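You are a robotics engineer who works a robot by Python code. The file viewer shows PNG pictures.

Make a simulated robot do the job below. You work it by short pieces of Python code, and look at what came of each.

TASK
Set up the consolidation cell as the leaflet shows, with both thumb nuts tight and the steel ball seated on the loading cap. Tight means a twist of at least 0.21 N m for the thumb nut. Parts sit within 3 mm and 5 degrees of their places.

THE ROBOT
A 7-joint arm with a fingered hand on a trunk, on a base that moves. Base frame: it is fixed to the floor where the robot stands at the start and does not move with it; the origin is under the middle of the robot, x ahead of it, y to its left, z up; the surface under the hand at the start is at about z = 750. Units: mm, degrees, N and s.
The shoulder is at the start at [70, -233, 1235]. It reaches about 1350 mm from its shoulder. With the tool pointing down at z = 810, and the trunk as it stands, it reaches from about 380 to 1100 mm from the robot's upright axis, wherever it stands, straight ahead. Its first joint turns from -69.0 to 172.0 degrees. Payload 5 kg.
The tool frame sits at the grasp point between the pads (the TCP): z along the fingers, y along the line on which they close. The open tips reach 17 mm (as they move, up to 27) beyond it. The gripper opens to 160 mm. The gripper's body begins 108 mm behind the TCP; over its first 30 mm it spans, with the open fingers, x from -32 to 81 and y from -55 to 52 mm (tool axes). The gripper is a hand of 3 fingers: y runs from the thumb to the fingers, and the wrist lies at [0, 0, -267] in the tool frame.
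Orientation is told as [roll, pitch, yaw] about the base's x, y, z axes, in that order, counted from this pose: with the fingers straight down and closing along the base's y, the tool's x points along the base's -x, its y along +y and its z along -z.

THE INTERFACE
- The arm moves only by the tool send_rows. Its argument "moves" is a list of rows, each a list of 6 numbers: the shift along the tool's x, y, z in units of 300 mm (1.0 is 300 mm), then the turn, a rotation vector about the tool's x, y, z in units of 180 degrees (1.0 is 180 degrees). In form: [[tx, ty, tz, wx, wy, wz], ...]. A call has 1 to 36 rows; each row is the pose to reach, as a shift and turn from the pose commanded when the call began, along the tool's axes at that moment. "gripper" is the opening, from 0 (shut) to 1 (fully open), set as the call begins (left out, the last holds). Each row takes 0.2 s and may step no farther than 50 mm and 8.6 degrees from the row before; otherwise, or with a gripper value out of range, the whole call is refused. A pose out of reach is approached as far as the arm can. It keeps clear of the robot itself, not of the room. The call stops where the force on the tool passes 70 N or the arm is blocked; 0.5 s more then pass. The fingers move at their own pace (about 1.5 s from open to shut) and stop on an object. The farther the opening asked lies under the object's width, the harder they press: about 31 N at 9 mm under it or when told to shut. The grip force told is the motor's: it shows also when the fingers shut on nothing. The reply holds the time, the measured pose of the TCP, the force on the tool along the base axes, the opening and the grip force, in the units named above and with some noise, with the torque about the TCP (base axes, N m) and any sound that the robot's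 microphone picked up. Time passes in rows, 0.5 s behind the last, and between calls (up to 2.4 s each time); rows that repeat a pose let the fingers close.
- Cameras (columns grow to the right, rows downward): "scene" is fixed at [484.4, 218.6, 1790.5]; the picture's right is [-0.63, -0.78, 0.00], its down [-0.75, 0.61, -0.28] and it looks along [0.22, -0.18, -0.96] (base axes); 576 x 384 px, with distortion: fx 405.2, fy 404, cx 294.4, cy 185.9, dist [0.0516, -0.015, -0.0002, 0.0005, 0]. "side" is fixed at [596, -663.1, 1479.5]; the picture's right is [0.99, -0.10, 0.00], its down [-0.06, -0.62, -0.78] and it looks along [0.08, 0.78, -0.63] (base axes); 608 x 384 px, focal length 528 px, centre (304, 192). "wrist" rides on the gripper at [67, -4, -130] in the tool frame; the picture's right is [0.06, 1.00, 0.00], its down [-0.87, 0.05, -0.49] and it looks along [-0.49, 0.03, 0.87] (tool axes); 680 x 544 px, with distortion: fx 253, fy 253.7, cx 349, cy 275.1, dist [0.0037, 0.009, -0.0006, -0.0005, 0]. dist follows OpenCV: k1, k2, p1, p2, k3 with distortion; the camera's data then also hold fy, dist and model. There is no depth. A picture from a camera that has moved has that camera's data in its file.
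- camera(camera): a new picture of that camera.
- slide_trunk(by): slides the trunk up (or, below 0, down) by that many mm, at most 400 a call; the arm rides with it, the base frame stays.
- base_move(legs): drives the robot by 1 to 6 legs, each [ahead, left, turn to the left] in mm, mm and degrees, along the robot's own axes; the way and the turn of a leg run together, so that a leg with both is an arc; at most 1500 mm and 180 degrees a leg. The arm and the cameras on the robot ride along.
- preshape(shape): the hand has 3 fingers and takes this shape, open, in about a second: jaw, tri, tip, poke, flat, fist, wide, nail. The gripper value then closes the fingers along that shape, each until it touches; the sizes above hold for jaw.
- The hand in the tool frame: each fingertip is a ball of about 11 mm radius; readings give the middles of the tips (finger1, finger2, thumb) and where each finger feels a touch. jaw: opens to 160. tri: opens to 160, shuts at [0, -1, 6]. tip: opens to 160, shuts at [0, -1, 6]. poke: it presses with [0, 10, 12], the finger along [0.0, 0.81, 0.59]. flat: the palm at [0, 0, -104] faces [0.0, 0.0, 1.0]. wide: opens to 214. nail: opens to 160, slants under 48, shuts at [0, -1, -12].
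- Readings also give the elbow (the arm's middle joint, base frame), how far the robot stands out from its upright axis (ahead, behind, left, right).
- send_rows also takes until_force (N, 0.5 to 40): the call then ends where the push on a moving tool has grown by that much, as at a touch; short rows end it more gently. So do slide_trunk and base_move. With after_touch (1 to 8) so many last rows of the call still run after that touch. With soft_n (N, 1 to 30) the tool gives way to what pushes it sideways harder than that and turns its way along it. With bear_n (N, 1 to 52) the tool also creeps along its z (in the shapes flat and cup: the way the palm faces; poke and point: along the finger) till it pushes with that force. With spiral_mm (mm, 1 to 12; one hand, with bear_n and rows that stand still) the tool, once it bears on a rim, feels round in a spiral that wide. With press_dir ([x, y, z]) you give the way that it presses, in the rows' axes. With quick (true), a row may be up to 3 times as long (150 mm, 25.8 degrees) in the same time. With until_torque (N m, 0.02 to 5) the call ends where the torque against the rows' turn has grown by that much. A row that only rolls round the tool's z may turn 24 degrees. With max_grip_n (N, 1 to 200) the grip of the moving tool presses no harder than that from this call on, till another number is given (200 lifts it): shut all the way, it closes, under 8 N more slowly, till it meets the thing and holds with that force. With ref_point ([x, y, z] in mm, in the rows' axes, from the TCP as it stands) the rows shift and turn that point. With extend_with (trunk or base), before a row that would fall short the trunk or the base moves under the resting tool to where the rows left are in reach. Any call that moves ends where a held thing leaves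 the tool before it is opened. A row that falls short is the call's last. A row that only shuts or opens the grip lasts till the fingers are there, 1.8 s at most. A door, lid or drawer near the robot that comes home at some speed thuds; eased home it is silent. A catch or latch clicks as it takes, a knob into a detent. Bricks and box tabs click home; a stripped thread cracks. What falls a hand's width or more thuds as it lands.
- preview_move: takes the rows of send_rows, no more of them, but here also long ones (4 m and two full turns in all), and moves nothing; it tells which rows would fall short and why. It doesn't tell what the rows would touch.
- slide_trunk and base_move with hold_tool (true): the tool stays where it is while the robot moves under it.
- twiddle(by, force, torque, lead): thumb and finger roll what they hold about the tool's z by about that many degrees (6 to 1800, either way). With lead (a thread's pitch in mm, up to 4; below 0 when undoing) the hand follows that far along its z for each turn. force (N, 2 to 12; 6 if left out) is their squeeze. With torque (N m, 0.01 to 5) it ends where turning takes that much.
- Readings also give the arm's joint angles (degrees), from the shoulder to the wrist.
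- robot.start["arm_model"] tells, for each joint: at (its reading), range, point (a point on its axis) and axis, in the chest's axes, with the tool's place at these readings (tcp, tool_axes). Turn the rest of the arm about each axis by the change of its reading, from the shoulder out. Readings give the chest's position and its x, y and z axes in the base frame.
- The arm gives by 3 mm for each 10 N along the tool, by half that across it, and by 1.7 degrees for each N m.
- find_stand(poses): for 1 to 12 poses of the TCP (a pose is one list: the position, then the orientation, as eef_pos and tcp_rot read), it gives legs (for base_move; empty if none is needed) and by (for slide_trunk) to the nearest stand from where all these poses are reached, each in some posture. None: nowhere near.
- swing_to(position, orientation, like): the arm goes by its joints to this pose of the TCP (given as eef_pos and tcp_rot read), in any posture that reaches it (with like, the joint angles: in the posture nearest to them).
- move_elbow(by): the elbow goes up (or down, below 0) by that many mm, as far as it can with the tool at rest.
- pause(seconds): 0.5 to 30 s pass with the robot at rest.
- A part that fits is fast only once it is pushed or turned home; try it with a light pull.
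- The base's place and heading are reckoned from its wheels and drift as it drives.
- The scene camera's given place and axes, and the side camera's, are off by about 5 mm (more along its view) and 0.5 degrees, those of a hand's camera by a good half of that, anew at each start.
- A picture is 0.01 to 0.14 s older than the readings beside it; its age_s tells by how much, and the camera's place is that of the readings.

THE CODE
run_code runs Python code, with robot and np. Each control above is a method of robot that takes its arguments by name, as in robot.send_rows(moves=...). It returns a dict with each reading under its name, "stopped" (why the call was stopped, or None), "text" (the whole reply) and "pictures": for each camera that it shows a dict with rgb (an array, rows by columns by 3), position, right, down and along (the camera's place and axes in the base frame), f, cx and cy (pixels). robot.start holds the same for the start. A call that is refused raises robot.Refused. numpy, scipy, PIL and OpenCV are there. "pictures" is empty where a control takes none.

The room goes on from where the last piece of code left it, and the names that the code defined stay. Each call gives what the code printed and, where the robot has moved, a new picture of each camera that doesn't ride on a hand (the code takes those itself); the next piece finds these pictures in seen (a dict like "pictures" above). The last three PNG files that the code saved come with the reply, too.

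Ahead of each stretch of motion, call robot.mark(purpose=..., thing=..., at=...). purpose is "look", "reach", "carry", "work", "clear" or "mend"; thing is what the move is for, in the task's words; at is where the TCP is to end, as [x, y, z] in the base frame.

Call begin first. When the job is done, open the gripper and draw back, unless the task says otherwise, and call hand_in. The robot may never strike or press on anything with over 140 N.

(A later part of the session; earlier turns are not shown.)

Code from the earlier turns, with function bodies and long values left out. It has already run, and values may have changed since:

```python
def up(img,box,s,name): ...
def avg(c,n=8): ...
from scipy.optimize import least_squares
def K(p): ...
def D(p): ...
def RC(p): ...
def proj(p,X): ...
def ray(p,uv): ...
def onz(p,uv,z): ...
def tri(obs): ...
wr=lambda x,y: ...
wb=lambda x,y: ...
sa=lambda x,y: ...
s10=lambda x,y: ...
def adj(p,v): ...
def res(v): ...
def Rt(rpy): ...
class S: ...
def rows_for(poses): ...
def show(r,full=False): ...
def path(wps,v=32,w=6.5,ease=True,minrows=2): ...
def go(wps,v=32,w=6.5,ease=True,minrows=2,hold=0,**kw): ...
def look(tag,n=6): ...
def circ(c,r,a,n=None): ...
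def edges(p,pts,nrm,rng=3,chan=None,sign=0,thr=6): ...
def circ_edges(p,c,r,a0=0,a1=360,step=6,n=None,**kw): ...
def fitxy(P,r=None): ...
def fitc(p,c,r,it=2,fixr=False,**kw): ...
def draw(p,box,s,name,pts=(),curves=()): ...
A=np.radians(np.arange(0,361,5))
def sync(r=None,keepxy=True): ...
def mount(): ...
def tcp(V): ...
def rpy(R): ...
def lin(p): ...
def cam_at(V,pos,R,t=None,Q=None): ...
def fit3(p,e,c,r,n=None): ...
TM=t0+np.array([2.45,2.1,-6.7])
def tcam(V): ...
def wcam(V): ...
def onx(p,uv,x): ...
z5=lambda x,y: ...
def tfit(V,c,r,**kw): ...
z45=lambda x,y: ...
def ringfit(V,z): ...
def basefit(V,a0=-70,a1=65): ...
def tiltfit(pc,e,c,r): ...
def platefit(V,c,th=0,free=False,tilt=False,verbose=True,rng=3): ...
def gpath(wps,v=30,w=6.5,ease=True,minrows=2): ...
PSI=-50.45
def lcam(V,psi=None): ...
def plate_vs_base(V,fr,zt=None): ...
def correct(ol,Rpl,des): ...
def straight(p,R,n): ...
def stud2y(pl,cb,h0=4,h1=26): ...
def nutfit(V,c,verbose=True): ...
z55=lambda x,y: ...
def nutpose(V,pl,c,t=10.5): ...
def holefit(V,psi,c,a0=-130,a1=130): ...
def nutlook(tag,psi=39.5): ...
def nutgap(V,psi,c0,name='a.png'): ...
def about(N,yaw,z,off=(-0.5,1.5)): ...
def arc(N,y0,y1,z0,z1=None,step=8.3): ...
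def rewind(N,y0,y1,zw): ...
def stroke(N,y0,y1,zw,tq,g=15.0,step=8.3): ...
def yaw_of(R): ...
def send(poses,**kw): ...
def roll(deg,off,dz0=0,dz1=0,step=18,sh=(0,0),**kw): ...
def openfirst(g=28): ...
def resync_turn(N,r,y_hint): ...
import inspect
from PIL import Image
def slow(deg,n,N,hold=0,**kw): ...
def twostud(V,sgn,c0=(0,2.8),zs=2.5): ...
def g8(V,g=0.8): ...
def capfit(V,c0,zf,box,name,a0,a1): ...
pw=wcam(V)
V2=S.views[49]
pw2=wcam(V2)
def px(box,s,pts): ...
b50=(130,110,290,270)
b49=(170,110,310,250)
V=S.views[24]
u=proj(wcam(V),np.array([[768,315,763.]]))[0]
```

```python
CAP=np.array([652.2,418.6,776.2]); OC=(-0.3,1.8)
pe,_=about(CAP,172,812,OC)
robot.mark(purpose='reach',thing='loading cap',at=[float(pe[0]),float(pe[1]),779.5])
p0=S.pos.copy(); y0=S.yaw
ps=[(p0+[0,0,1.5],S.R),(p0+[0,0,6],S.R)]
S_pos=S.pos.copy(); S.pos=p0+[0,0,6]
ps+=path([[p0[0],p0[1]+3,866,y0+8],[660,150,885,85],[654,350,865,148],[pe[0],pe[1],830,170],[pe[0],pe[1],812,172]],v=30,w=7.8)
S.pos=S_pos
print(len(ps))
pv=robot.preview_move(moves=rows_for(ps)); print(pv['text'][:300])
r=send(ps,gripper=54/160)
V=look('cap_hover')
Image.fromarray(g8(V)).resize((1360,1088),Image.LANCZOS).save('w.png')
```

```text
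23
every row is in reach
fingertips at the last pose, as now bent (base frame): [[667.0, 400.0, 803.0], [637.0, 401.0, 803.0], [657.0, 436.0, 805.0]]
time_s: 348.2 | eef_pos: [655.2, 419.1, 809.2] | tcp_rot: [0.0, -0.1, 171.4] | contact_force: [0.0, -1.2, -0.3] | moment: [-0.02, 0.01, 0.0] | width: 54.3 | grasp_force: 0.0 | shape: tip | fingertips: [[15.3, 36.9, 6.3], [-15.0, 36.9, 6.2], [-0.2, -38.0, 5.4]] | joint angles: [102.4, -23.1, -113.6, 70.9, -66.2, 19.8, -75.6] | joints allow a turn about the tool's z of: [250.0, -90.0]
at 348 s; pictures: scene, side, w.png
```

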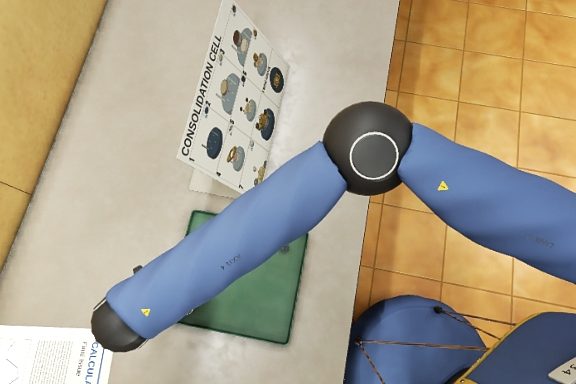

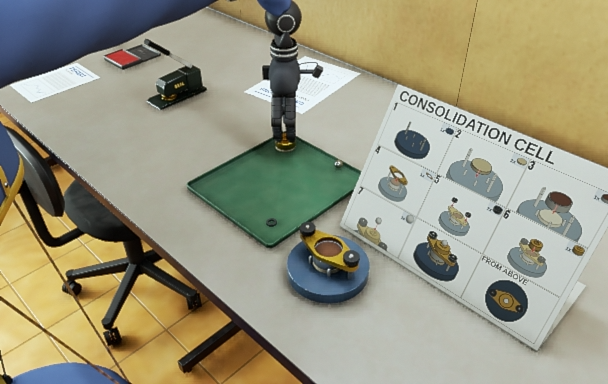

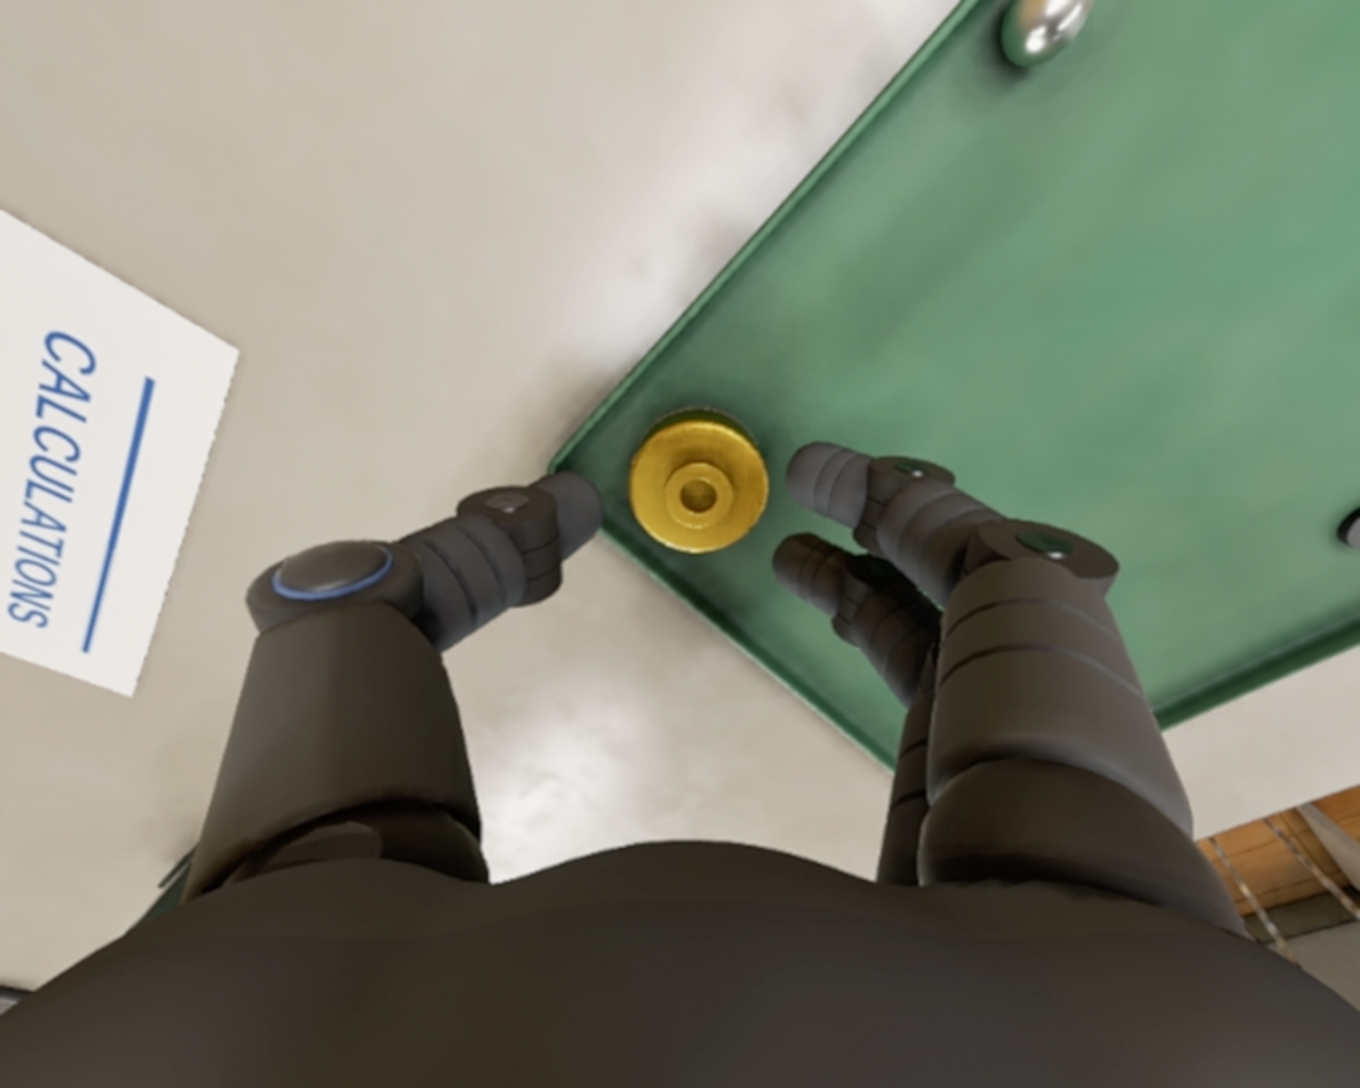

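```python
rr=robot.camera(camera='wrist'); print(rr.keys()); print(rr['text'][:400])
pl,Rl,L=lcam(V,S.yaw); plg=dict(pl); plg['rgb']=V['rgb'].astype(float)
zt=V['eef'][2]-775.5
ct,rt,st,et=fitc(plg,[0,1.5,zt],24.8,it=4,rng=6,step=4,thr=8,a0=60,a1=300,chan=[1,0,-0.5],sign=-1)
print(ct,rt,st)
zf=V['eef'][2]-754.2
ebot=circ_edges(plg,[ct[0],ct[1],zf],rt,a0=-50,a1=50,step=4,rng=3,thr=2,chan=[1,0,0],sign=-1)
cbb,rbb,sbb,ebb=fitc(plg,[ct[0],ct[1],zt-4.5],6.7,it=3,rng=2,step=10,thr=3,chan=[1,1,0],sign=1); print('socket',cbb,rbb,sbb)
Vd=dict(pl); Vd['rgb']=g8(V)
draw(Vd,(300,190,400,290),11,'a.png',[et,ebot,ebb],[circ(ct,rt,A),circ([ct[0],ct[1],zf],rt,A),circ([ct[0],ct[1],zt-4.5],12.5,A)])
print(V['position'], V['eef']+Rt(V['rot'])@TM)
```

```text
dict_keys(['stopped', 'text', 'taken', 'pictures'])
taken
[-3.73845601  1.63112026 33.7       ] 25.132246998505934 0.2700509757746264
socket [-3.74320916  1.59743362 29.2       ] 6.3987995771089885 0.15518966617970745
[722.5 412.2 938.4] [722.86460478 411.4826246  945.97490211]
at 348 s; pictures: a.png
```

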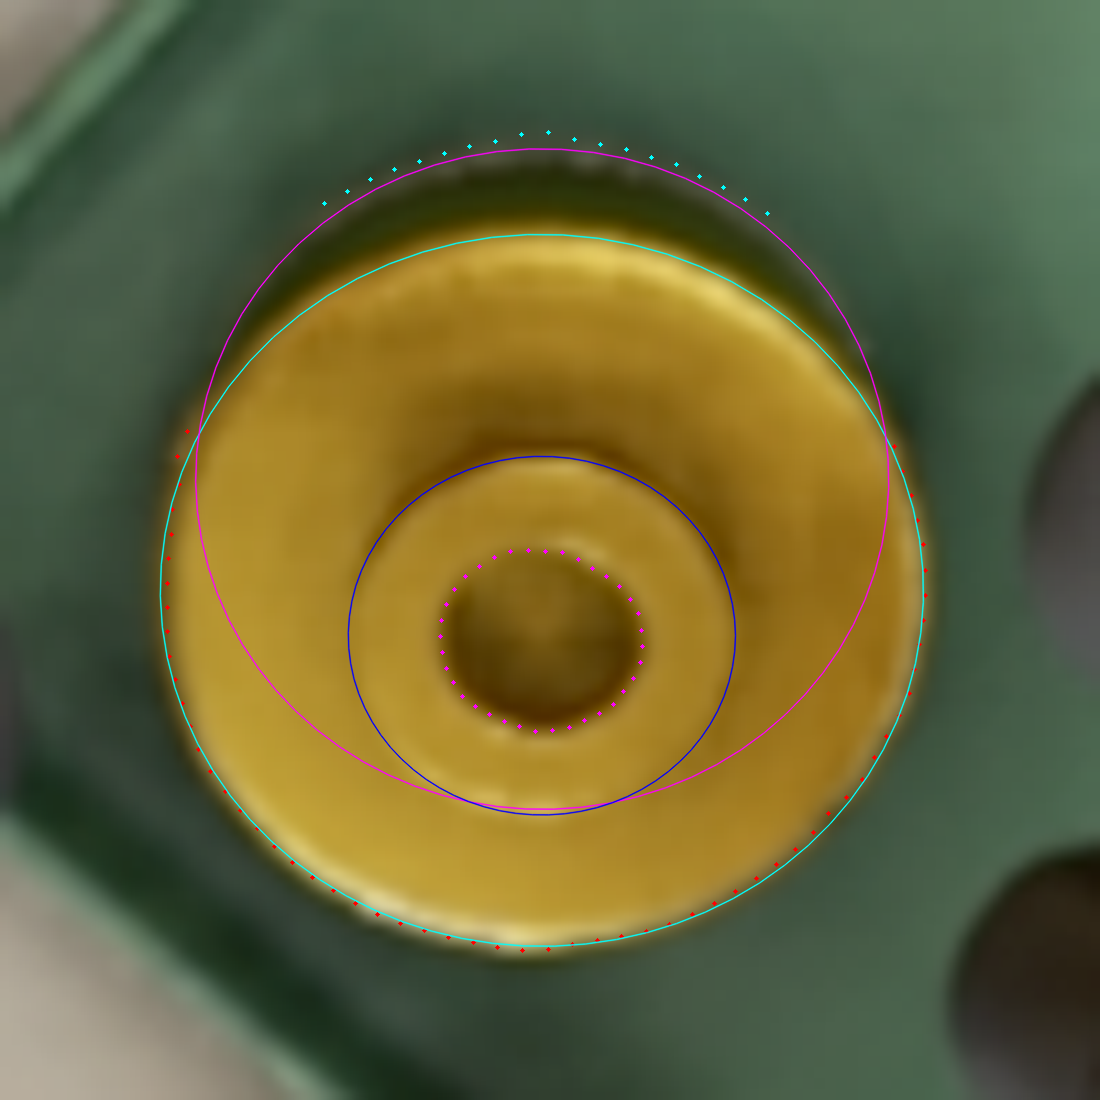

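```python
S.pos=np.array([654.8,419.2,809.3])
t=S.pos+S.R@np.array([ct[0]-OC[0],ct[1]-OC[1],0])
robot.mark(purpose='reach',thing='loading cap',at=[float(t[0]),float(t[1]),779.7])
r=go([[t[0],t[1],796,172],[t[0],t[1],779.7,172]],v=7,until_force=5)
if not r['stopped']:
    r=send([(S.pos,S.R)],gripper=33/160)
V=look('cap_grip')
up(g8(V),(240,170,460,330),5,'w.png')
```

```text
time_s: 349.9 | eef_pos: [651.4, 418.2, 779.4] | tcp_rot: [0.0, -0.2, 171.4] | contact_force: [-0.2, -0.3, 0.6] | moment: [-0.01, 0.01, 0.02] | width: 54.3 | grasp_force: 0.1 | shape: tip | fingertips: [[15.3, 36.9, 6.3], [-15.0, 36.9, 6.2], [-0.2, -38.0, 5.4]] | joint angles: [99.9, -23.3, -114.3, 70.3, -66.0, 17.6, -75.9] | joints allow a turn about the tool's z of: [250.0, -90.0]
time_s: 351.2 | eef_pos: [651.3, 418.4, 779.2] | tcp_rot: [0.0, -0.1, 171.4] | contact_force: [-0.6, 0.4, 0.1] | mean force: [-0.05, 0.08, -0.08] | moment: [-0.03, -0.02, -0.01] | width: 43.1 | grasp_force: 31.1 | shape: tip | fingertips: [[15.3, 30.4, 6.0], [-14.9, 30.5, 4.7], [-0.3, -31.9, 3.1]] | touch: [[11.9, 24.3, 6.6], [-11.2, 22.6, 5.2], [-1.8, -23.3, 3.7]] | joint angles: [99.9, -23.3, -114.3, 70.3, -66.0, 17.7, -75.9] | joints allow a turn about the tool's z of: [250.0, -90.0]
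at 351 s; pictures: scene, side, w.png
```

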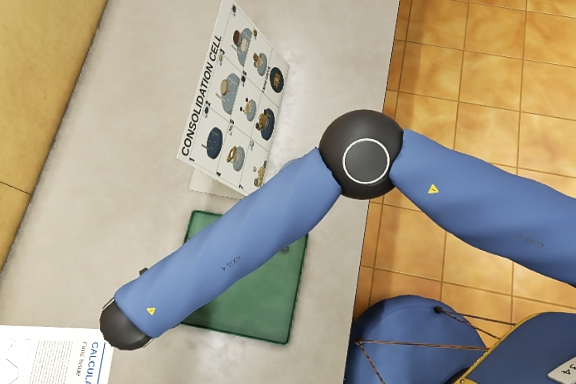

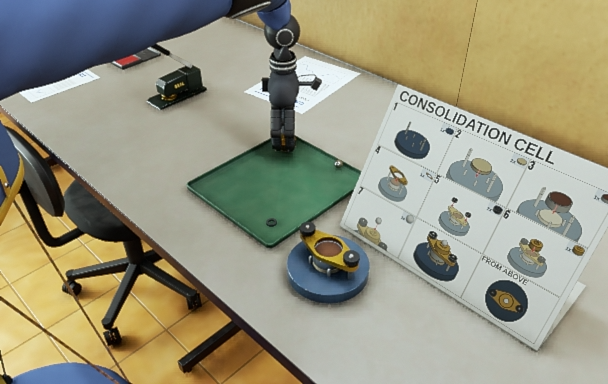

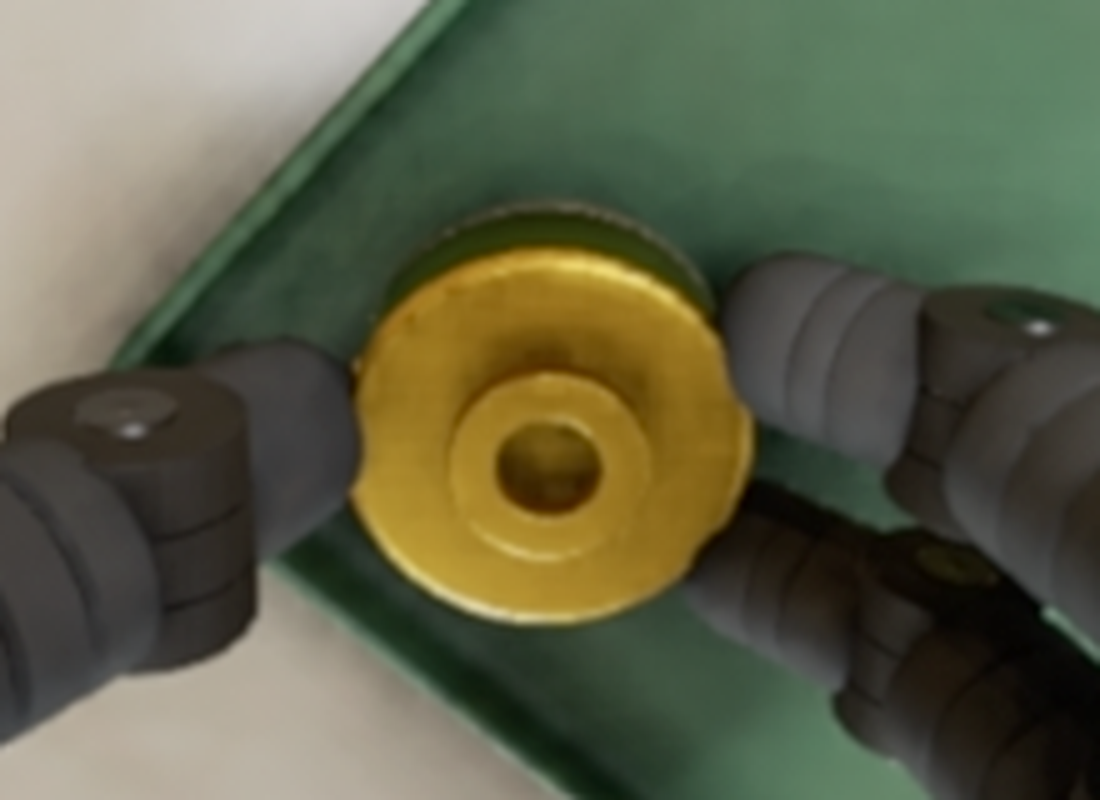

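```python
def capin(V,zt=4.0,name='a.png',c0=(-0.3,1.8)):
    pl=tcam(V); pl['rgb']=V['rgb'].astype(float)
    es=np.r_[circ_edges(pl,[c0[0],c0[1],zt],24.8,a0=150,a1=235,step=3,rng=4,thr=8,chan=[1,0,-0.5],sign=-1),circ_edges(pl,[c0[0],c0[1],zt],24.8,a0=-55,a1=35,step=3,rng=4,thr=8,chan=[1,0,-0.5],sign=-1)]
    v,s_=fitxy(onz(pl,es,zt),None)
    cs,rs,ss,ek=fitc(pl,[v[0],v[1],zt-4.5],6.5,it=3,rng=3,step=10,thr=3,chan=[1,1,0],sign=1)
    print('top',np.round(v,2),round(s_,2),'socket',cs.round(2),round(rs,2))
    Vd=dict(pl); Vd['rgb']=g8(V)
    draw(Vd,(295,195,405,305),9,name,[es,ek],[circ([v[0],v[1],zt],v[2],A),circ([v[0],v[1],zt+21],24.6,A)])
    return v,cs
v0,cs0=capin(V)
robot.mark(purpose='carry',thing='loading cap',at=[701.5,1.0,832.0])
r=go([[S.pos[0],S.pos[1],803,172]],v=7)
V=look('cap_lift'); v1,cs1=capin(V,name='b.png')
```

```text
top [-0.85  1.5  25.37] 0.09 socket [-1.08  1.81 -0.5 ] 6.37
time_s: 352.4 | eef_pos: [650.8, 417.5, 801.4] | tcp_rot: [0.0, -0.2, 171.4] | contact_force: [-0.1, -0.1, -3.1] | moment: [0.02, 0.02, 0.03] | width: 42.9 | grasp_force: 30.8 | shape: tip | fingertips: [[15.3, 30.4, 6.0], [-14.9, 30.5, 4.7], [0.1, -30.8, 4.3]] | touch: [[12.4, 24.2, 6.5], [-11.2, 23.8, 4.8], [-0.7, -23.5, 4.0]] | joint angles: [101.5, -22.9, -113.0, 71.1, -66.9, 18.5, -75.7] | joints allow a turn about the tool's z of: [250.0, -90.0]
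top [-0.78  1.69 25.35] 0.14 socket [-0.95  1.82 -0.5 ] 6.37
at 352 s; pictures: scene, side, a.png, b.png
```

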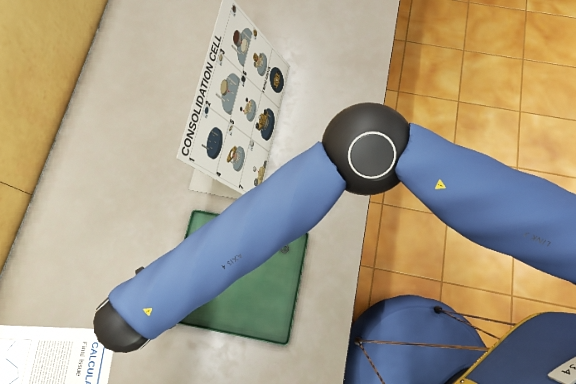

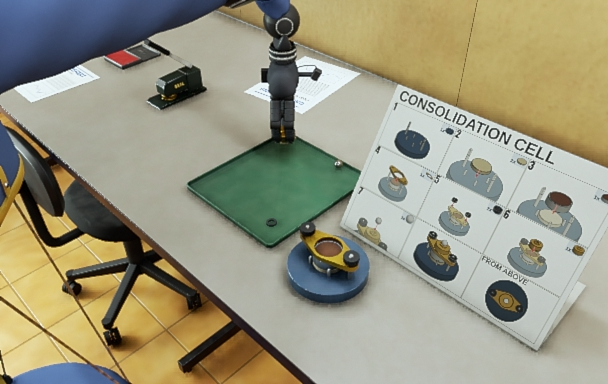

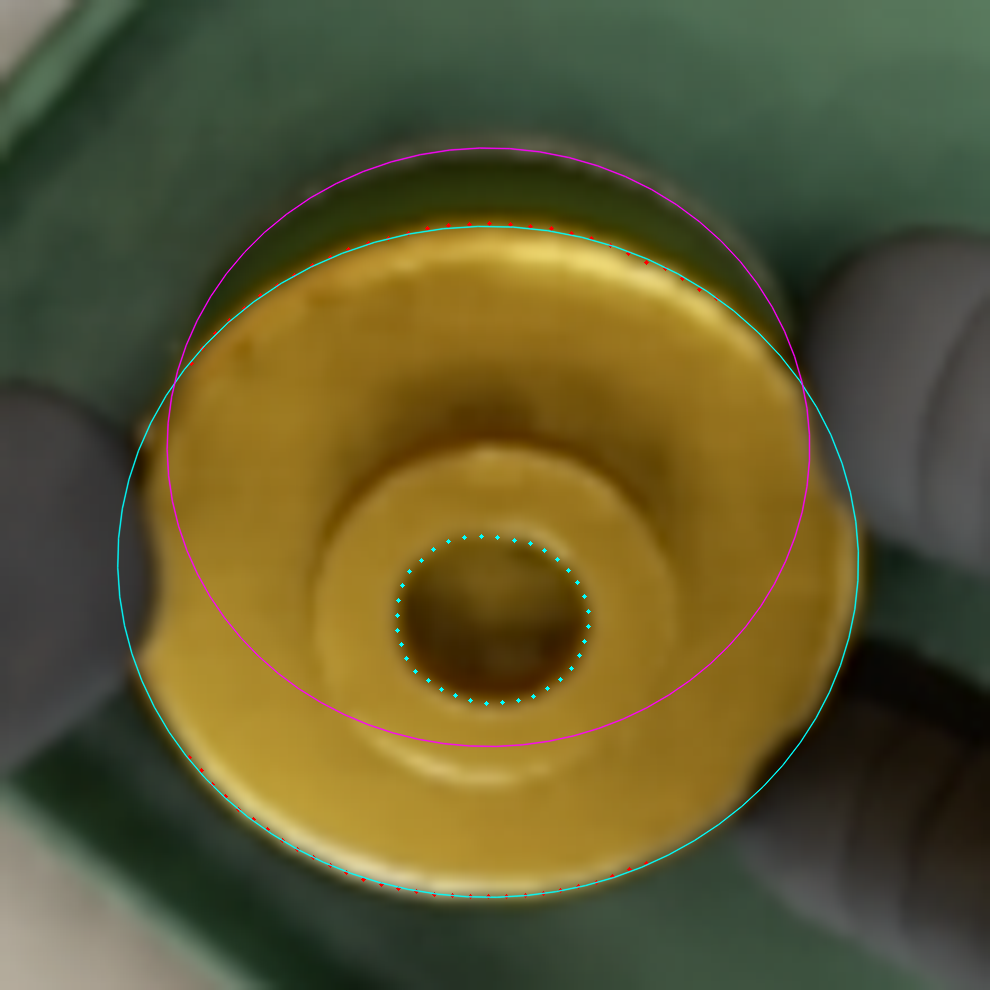

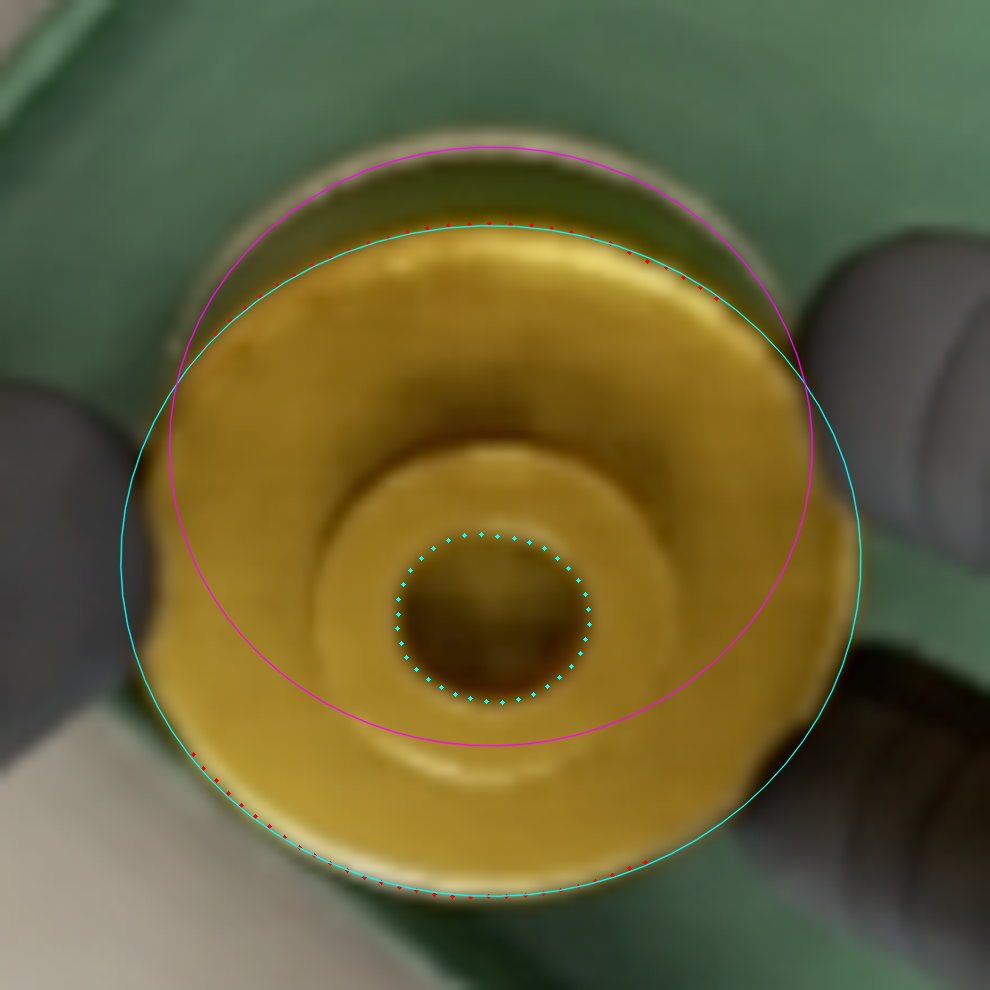

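```python
HC=np.array([701.3,0.9,817.]); OC=(-0.8,1.7)
pe,_=about(HC,130,851,OC)
r=go([[653,395,850,168],[675,200,895,150],[pe[0]-3,pe[1]+25,888,133],[pe[0],pe[1],868,130],[pe[0],pe[1],851,130]],v=26,w=6)
V=look('cap_over',8); v1,cs1=capin(V,name='b.png')
up(g8(V),(230,80,470,360),4,'w.png')
```

```text
time_s: 358.2 | eef_pos: [699.2, 1.8, 852.3] | tcp_rot: [0.5, -0.1, 129.3] | contact_force: [-0.8, 0.3, -3.9] | moment: [-0.02, -0.03, 0.0] | width: 43.0 | grasp_force: 30.8 | shape: tip | fingertips: [[15.3, 30.4, 6.0], [-14.9, 30.5, 4.7], [0.1, -30.8, 4.3]] | touch: [[11.2, 24.7, 6.0], [-11.0, 23.6, 4.7], [-0.5, -23.6, 4.0]] | joint angles: [106.3, 19.0, -113.2, 107.1, -69.1, 9.8, -42.8] | joints allow a turn about the tool's z of: [210.0, -140.0]
top [-0.7   1.98 25.09] 0.51 socket [-0.54  1.99 -0.5 ] 6.7
at 358 s; pictures: scene, side, b.png, w.png
```

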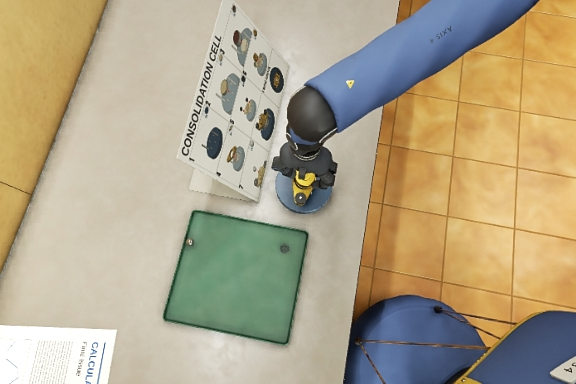

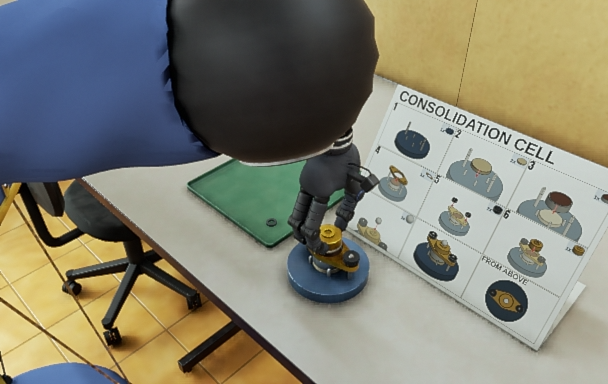

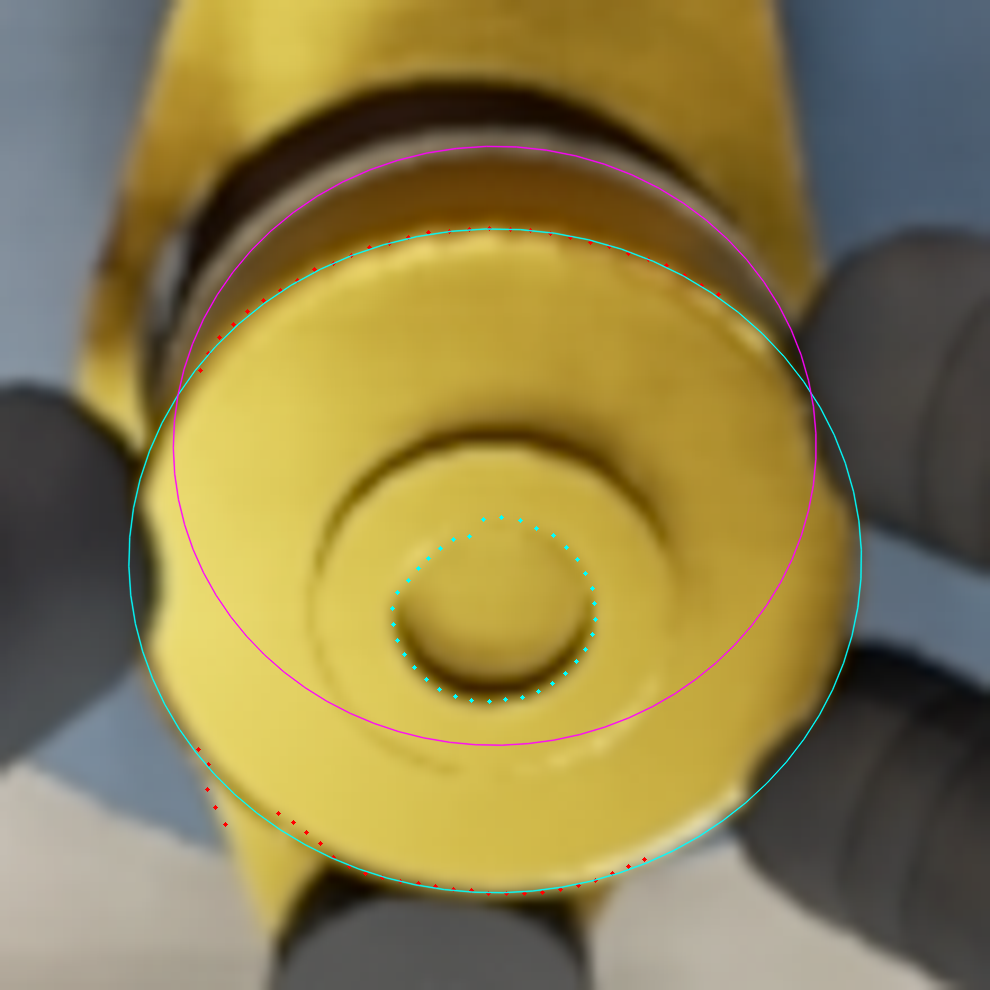

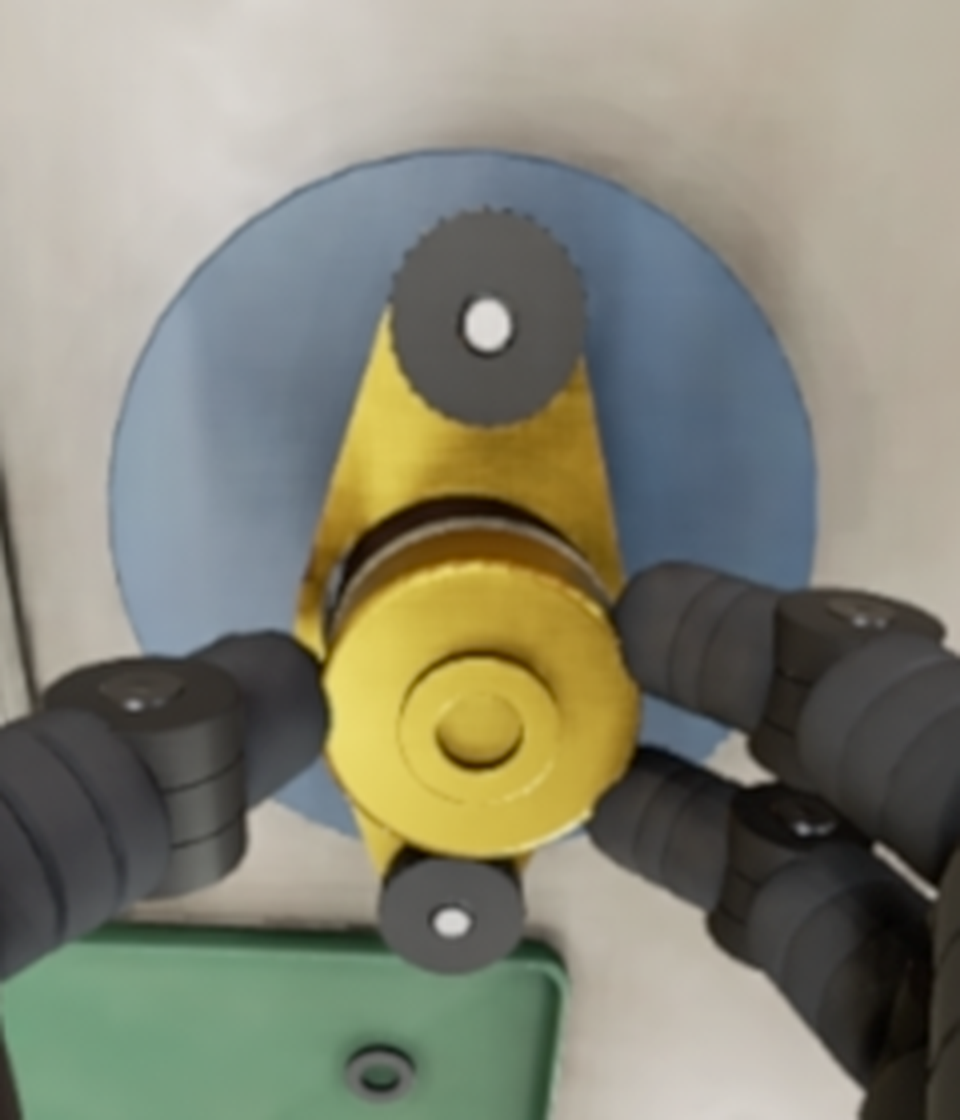

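```python
def cellfit(V,name='a.png',zs0=None,hole=True):
    pl,Rl,L=lcam(V,S.yaw); plg=dict(pl); plg['rgb']=V['rgb'].astype(float)
    zs=V['eef'][2]-834 if zs0 is None else zs0
    d=L.T@np.array([np.cos(np.radians(PSI)),np.sin(np.radians(PSI)),0])*52
    c1,_,_,e1=fitc(plg,np.array([0,0.5,zs])-d,3.1,it=4,rng=5,step=12,thr=8,chan=[1,1,1],sign=-1)
    c2,_,_,e2=fitc(plg,np.array([0,0.5,zs])+d,3.1,it=4,rng=5,step=12,thr=8,chan=[1,1,1],sign=-1)
    C=pl['position']; k=104/np.linalg.norm(c2[:2]-c1[:2]); a=C+(c1-C)*k; b=C+(c2-C)*k; m=(a+b)/2
    print('studs',a.round(2),b.round(2),'mid',m.round(2))
    return pl,plg,Rl,L,m,(e1,e2)
pl,plg,Rl,L,m,es=cellfit(V)
zp=m[2]+17
eh=circ_edges(pl,[m[0]-0.7,m[1]-0.6,zp],25.6,a0=-70,a1=45,step=3,rng=2.5,thr=3,chan=[0,1,0],sign=1)
print('hole',fitxy(onz(pl,eh,zp),25.6),fitxy(onz(pl,eh,zp),None))
# cap's lower edge (stone): compare with the top
for zt in (2.5,3.5):
    Vl=S.views[-2]; p2=cam_at(lin(Vl),np.zeros(3),Rl)
    et=np.r_[circ_edges(p2,[-0.8,1.7,zt],24.8,a0=150,a1=235,step=3,rng=3,thr=4,chan=[1,0,0],sign=-1),circ_edges(p2,[-0.8,1.7,zt],24.8,a0=-55,a1=35,step=3,rng=3,thr=4,chan=[1,0,0],sign=-1)]
    print(zt,'top',fitxy(onz(p2,et,zt),None))
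for zb in (24,25,26):
    eb=circ_edges(pl,[-0.6,1.7,zb],25.2,a0=-55,a1=35,step=3,rng=2,thr=1.5,chan=[0,0,1],sign=-1)
    print(zb,'bottom',fitxy(onz(pl,eb,zb),None),fitxy(onz(pl,eb,zb),24.9),len(eb))
Vd=dict(pl); Vd['rgb']=g8(V,.6)
draw(Vd,(300,195,400,255),12,'a.png',[eh,eb],[circ([m[0]-0.7,m[1]-0.6,zp],25.6,A)])
print(Rl.round(4))
```

```text
studs [-50.31  -0.63  17.67] [53.68  0.46 17.67] mid [ 1.68 -0.09 17.67]
hole (array([ 0.83706312, -0.46566096, 12.65600374]), np.float64(0.3809466306858278)) (array([ 2.16422675, -0.62617564, 24.41564106]), np.float64(0.2672171655128694))
2.5 top (array([-0.16787516,  1.52285165, 24.83846506]), np.float64(0.1345152583945785))
3.5 top (array([-0.65092443,  1.54561741, 25.01105516]), np.float64(0.13403497624287689))
24 bottom (array([-0.72814509,  1.72323378, 25.8355554 ]), np.float64(0.03415740937794272)) (array([0.28067833, 1.52159957, 9.99788027]), np.float64(0.09885036335606007)) 30
25 bottom (array([-1.10890586,  1.75204061, 25.94579972]), np.float64(0.03456681080264745)) (array([0.01621396, 1.52959621, 9.90946841]), np.float64(0.10668399688510609)) 30
26 bottom (array([-1.55098349,  1.77722112, 26.11669891]), np.float64(0.03636060990168643)) (array([-0.24585497,  1.52244393,  9.8236006 ]), np.float64(0.12003223168819058)) 30
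[[ 0.9999 -0.0122 -0.0019]
 [ 0.0122  0.9999  0.0087]
 [ 0.0017 -0.0087  1.    ]]
at 358 s; pictures: a.png
```

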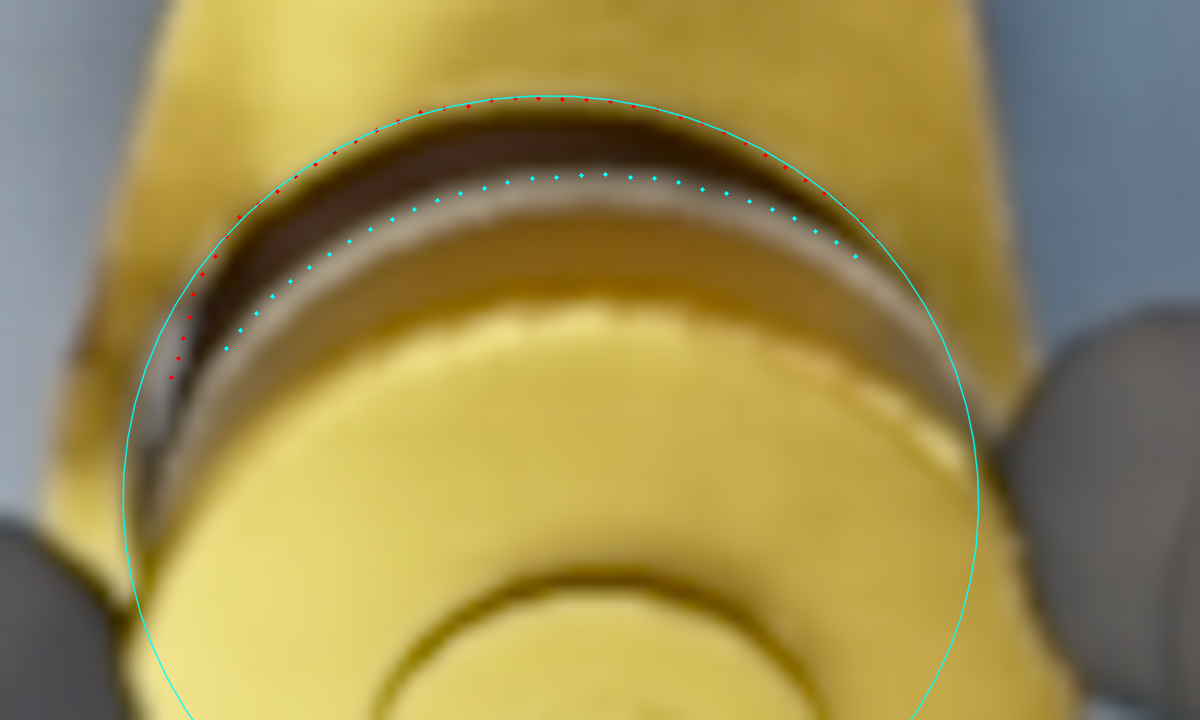

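```python
t=S.pos+L@np.array([1.3,-2.25,0]); z0=S.pos[2]
ps=[(S.pos+(t-S.pos)*0.7-[0,0,2],S.R)]+[(t-[0,0,d],S.R) for d in (4.5,6.5,8,9.3,10.5,11.7,12.8,13.8,14.7)]
r=send(ps,until_force=3)
V=look('cap_in',8)
pl,plg,Rl,L,m,es=cellfit(V); v1,cs1=capin(V,name='b.png')
```

```text
time_s: 360.7 | eef_pos: [700.8, 0.9, 840.3] | tcp_rot: [0.1, -0.2, 129.4] | contact_force: [-0.3, 1.5, -1.5] | moment: [0.0, -0.01, 0.0] | width: 43.0 | grasp_force: 30.6 | shape: tip | fingertips: [[15.3, 30.4, 6.0], [-14.9, 30.5, 4.7], [0.1, -30.8, 4.3]] | touch: [[12.6, 24.5, 5.8], [-11.1, 23.2, 5.0], [-1.9, -22.9, 4.2]] | joint angles: [105.4, 19.2, -113.4, 106.8, -68.5, 8.6, -43.2] | joints allow a turn about the tool's z of: [220.0, -140.0] | stopped in row 10: the force on the tool changed by as much as was asked; the commanded pose now lies on the row's line, as far along as the tool got
studs [-51.86   1.04   6.49] [52.14  2.08  6.49] mid [0.14 1.56 6.49]
top [-0.77  1.9  25.05] 0.53 socket [-0.67  1.94 -0.5 ] 6.68
at 361 s; pictures: scene, side, b.png
```

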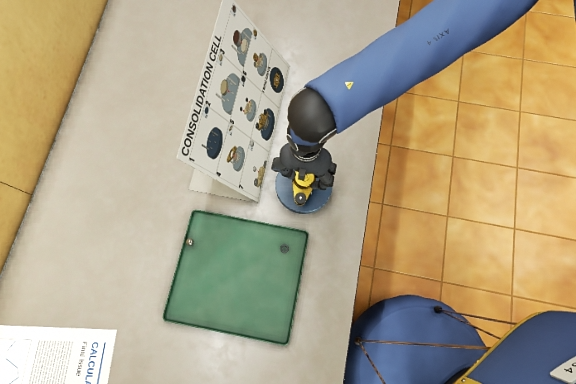

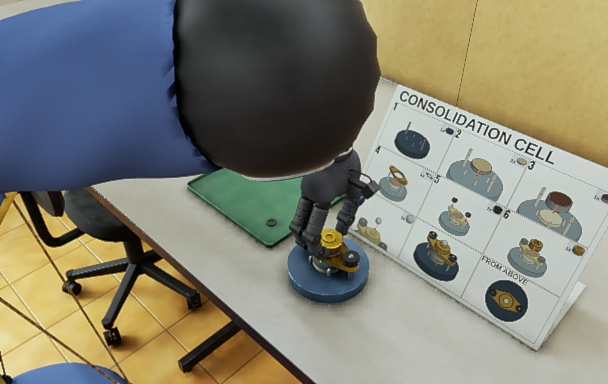

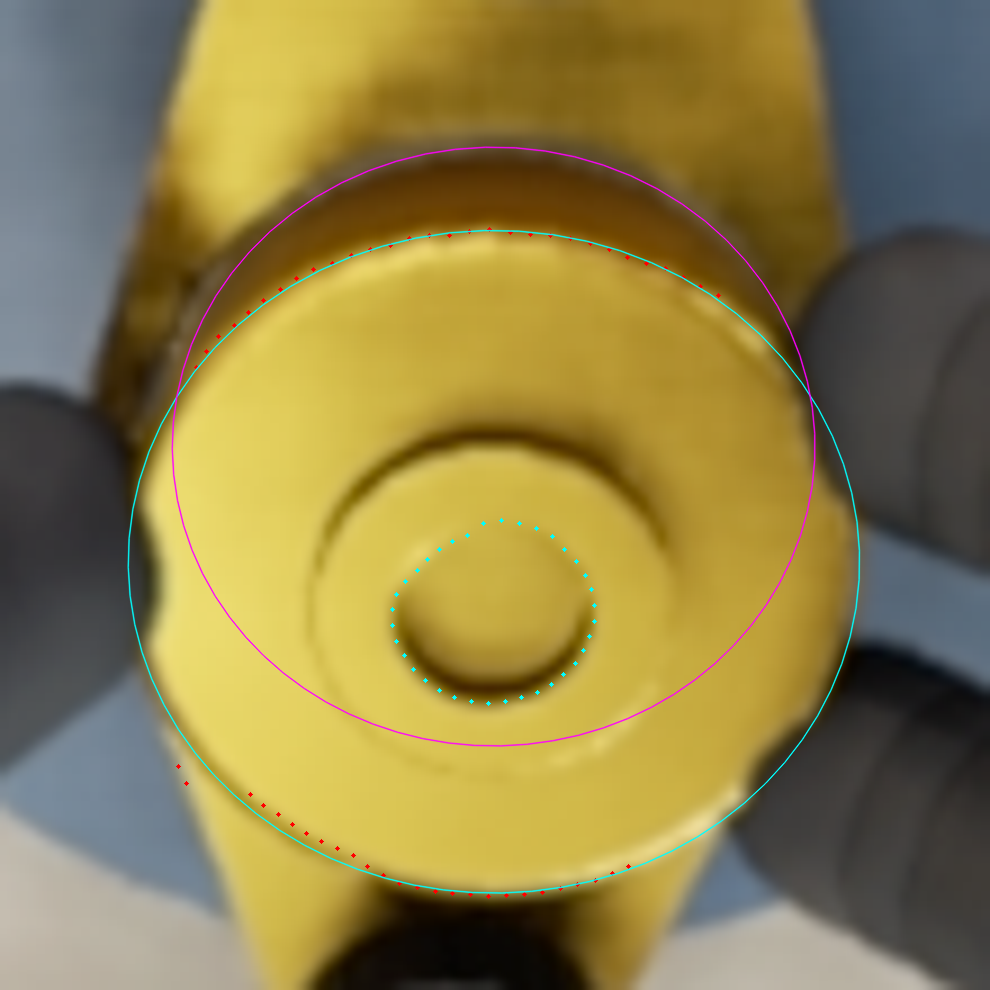

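```python
S.pos=t-[0,0,11.2]
t2=S.pos+L@np.array([-0.35,-0.65,0])
ps=[(t2+[0,0,0.3],S.R)]+[(t2-[0,0,d],S.R) for d in (0.0,0.8,1.6,2.4,3.2,3.9)]
r=send(ps,until_force=4)
V=look('cap_in2',8)
pl,plg,Rl,L,m,es=cellfit(V); v1,cs1=capin(V,name='b.png')
```

```text
time_s: 362.4 | eef_pos: [701.1, 0.5, 836.8] | tcp_rot: [0.1, -0.3, 129.4] | contact_force: [-0.9, 2.6, -3.6] | moment: [0.01, 0.02, 0.0] | width: 43.0 | grasp_force: 31.0 | shape: tip | fingertips: [[15.3, 30.4, 6.0], [-14.9, 30.5, 4.7], [0.1, -30.8, 4.3]] | touch: [[12.1, 24.1, 5.8], [-11.4, 22.2, 5.4], [-1.2, -23.1, 4.4]] | joint angles: [105.1, 19.2, -113.5, 106.7, -68.3, 8.4, -43.2] | joints allow a turn about the tool's z of: [220.0, -140.0]
studs [-51.64   1.11   2.47] [52.36  2.1   2.47] mid [0.36 1.61 2.47]
top [-0.66  2.02 24.99] 0.51 socket [-0.66  1.93 -0.5 ] 6.67
at 362 s; pictures: scene, side, b.png
```

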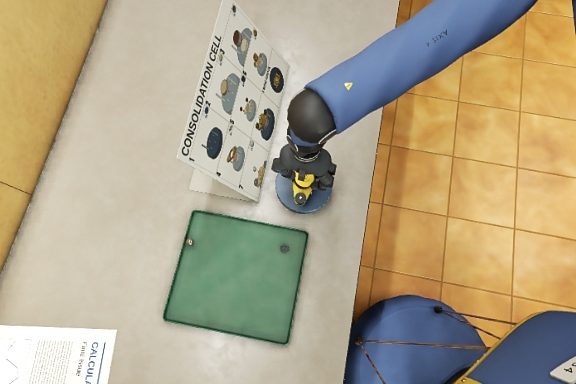

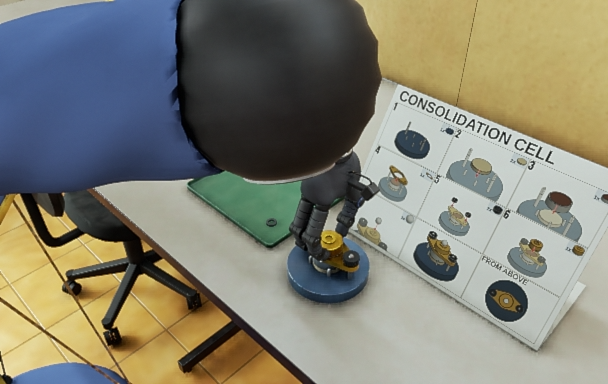

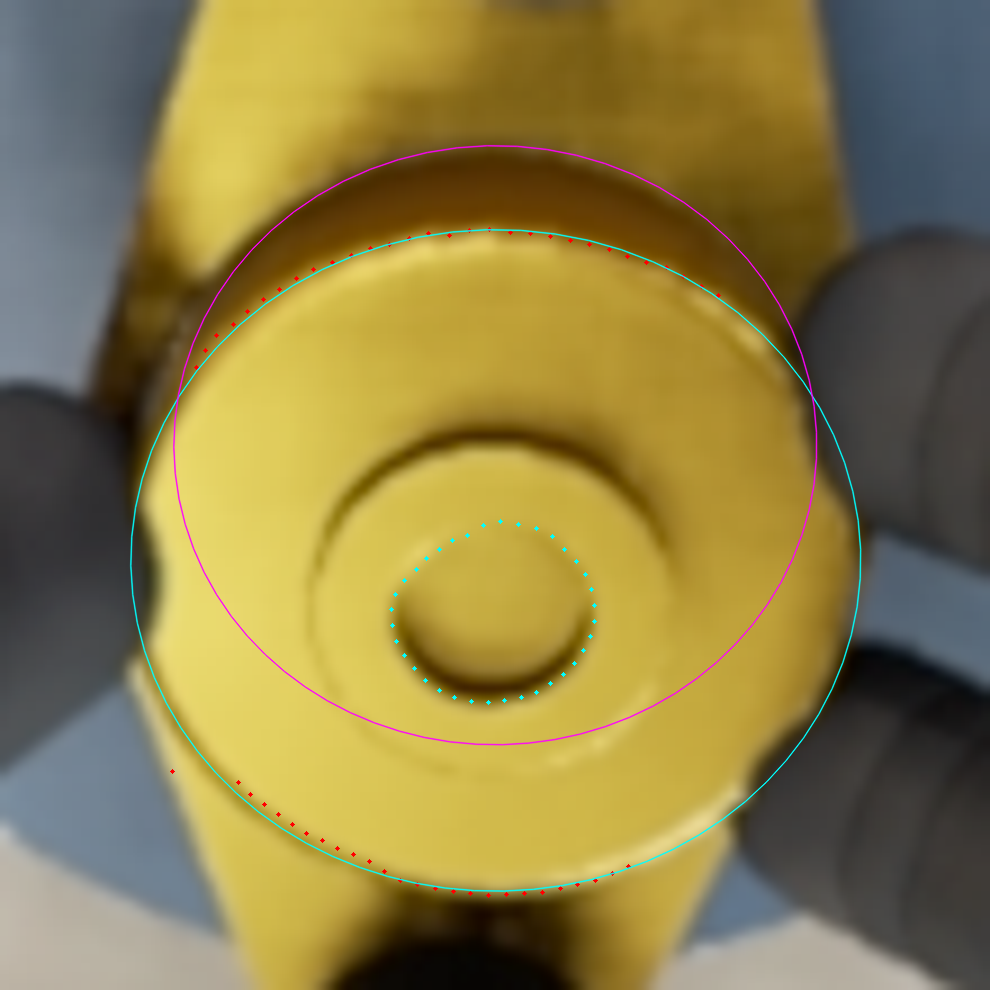

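```python
t3=S.pos+L@np.array([-0.3,-0.2,0])
r=send([(t3-[0,0,0.5],S.R),(t3-[0,0,0.9],S.R)],until_force=4)
robot.mark(purpose='clear',thing='loading cap',at=[float(t3[0]),float(t3[1]),862.0])
p=S.pos.copy()
r=send([(p,S.R),(p+[0,0,0.5],S.R),(p+[0,0,3],S.R),(p+[0,0,10],S.R),(p+[0,0,19],S.R),(p+[0,0,26],S.R)],gripper=52/160)
V=look('cap_set',8)
pl,plg,Rl,L,m,es=cellfit(V)
up(g8(V),(270,130,430,310),6,'w.png')
```

```text
time_s: 363.0 | eef_pos: [701.7, 1.4, 835.3] | tcp_rot: [0.1, -0.2, 129.4] | contact_force: [-0.2, -0.2, -4.0] | moment: [0.0, 0.01, -0.01] | width: 43.0 | grasp_force: 31.5 | shape: tip | fingertips: [[15.3, 30.4, 6.0], [-14.9, 30.5, 4.7], [0.1, -30.8, 4.3]] | touch: [[12.4, 23.3, 6.2], [-11.7, 23.2, 5.2], [-1.3, -23.0, 3.5]] | joint angles: [105.0, 19.0, -113.6, 106.6, -68.3, 8.3, -43.2] | joints allow a turn about the tool's z of: [220.0, -140.0]
time_s: 365.5 | eef_pos: [702.1, 2.6, 861.6] | tcp_rot: [0.1, -0.2, 129.4] | contact_force: [0.6, 0.1, -0.1] | moment: [0.02, 0.02, 0.03] | width: 52.5 | grasp_force: 0.2 | shape: tip | fingertips: [[14.7, 36.4, 5.5], [-14.7, 36.3, 5.5], [0.4, -37.3, 4.8]] | joint angles: [106.6, 19.4, -112.3, 107.1, -69.6, 10.0, -43.0] | joints allow a turn about the tool's z of: [210.0, -140.0]
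studs [-51.15   2.07  27.48] [52.85  2.96 27.48] mid [ 0.85  2.51 27.48]
at 366 s; pictures: scene, side, w.png
```

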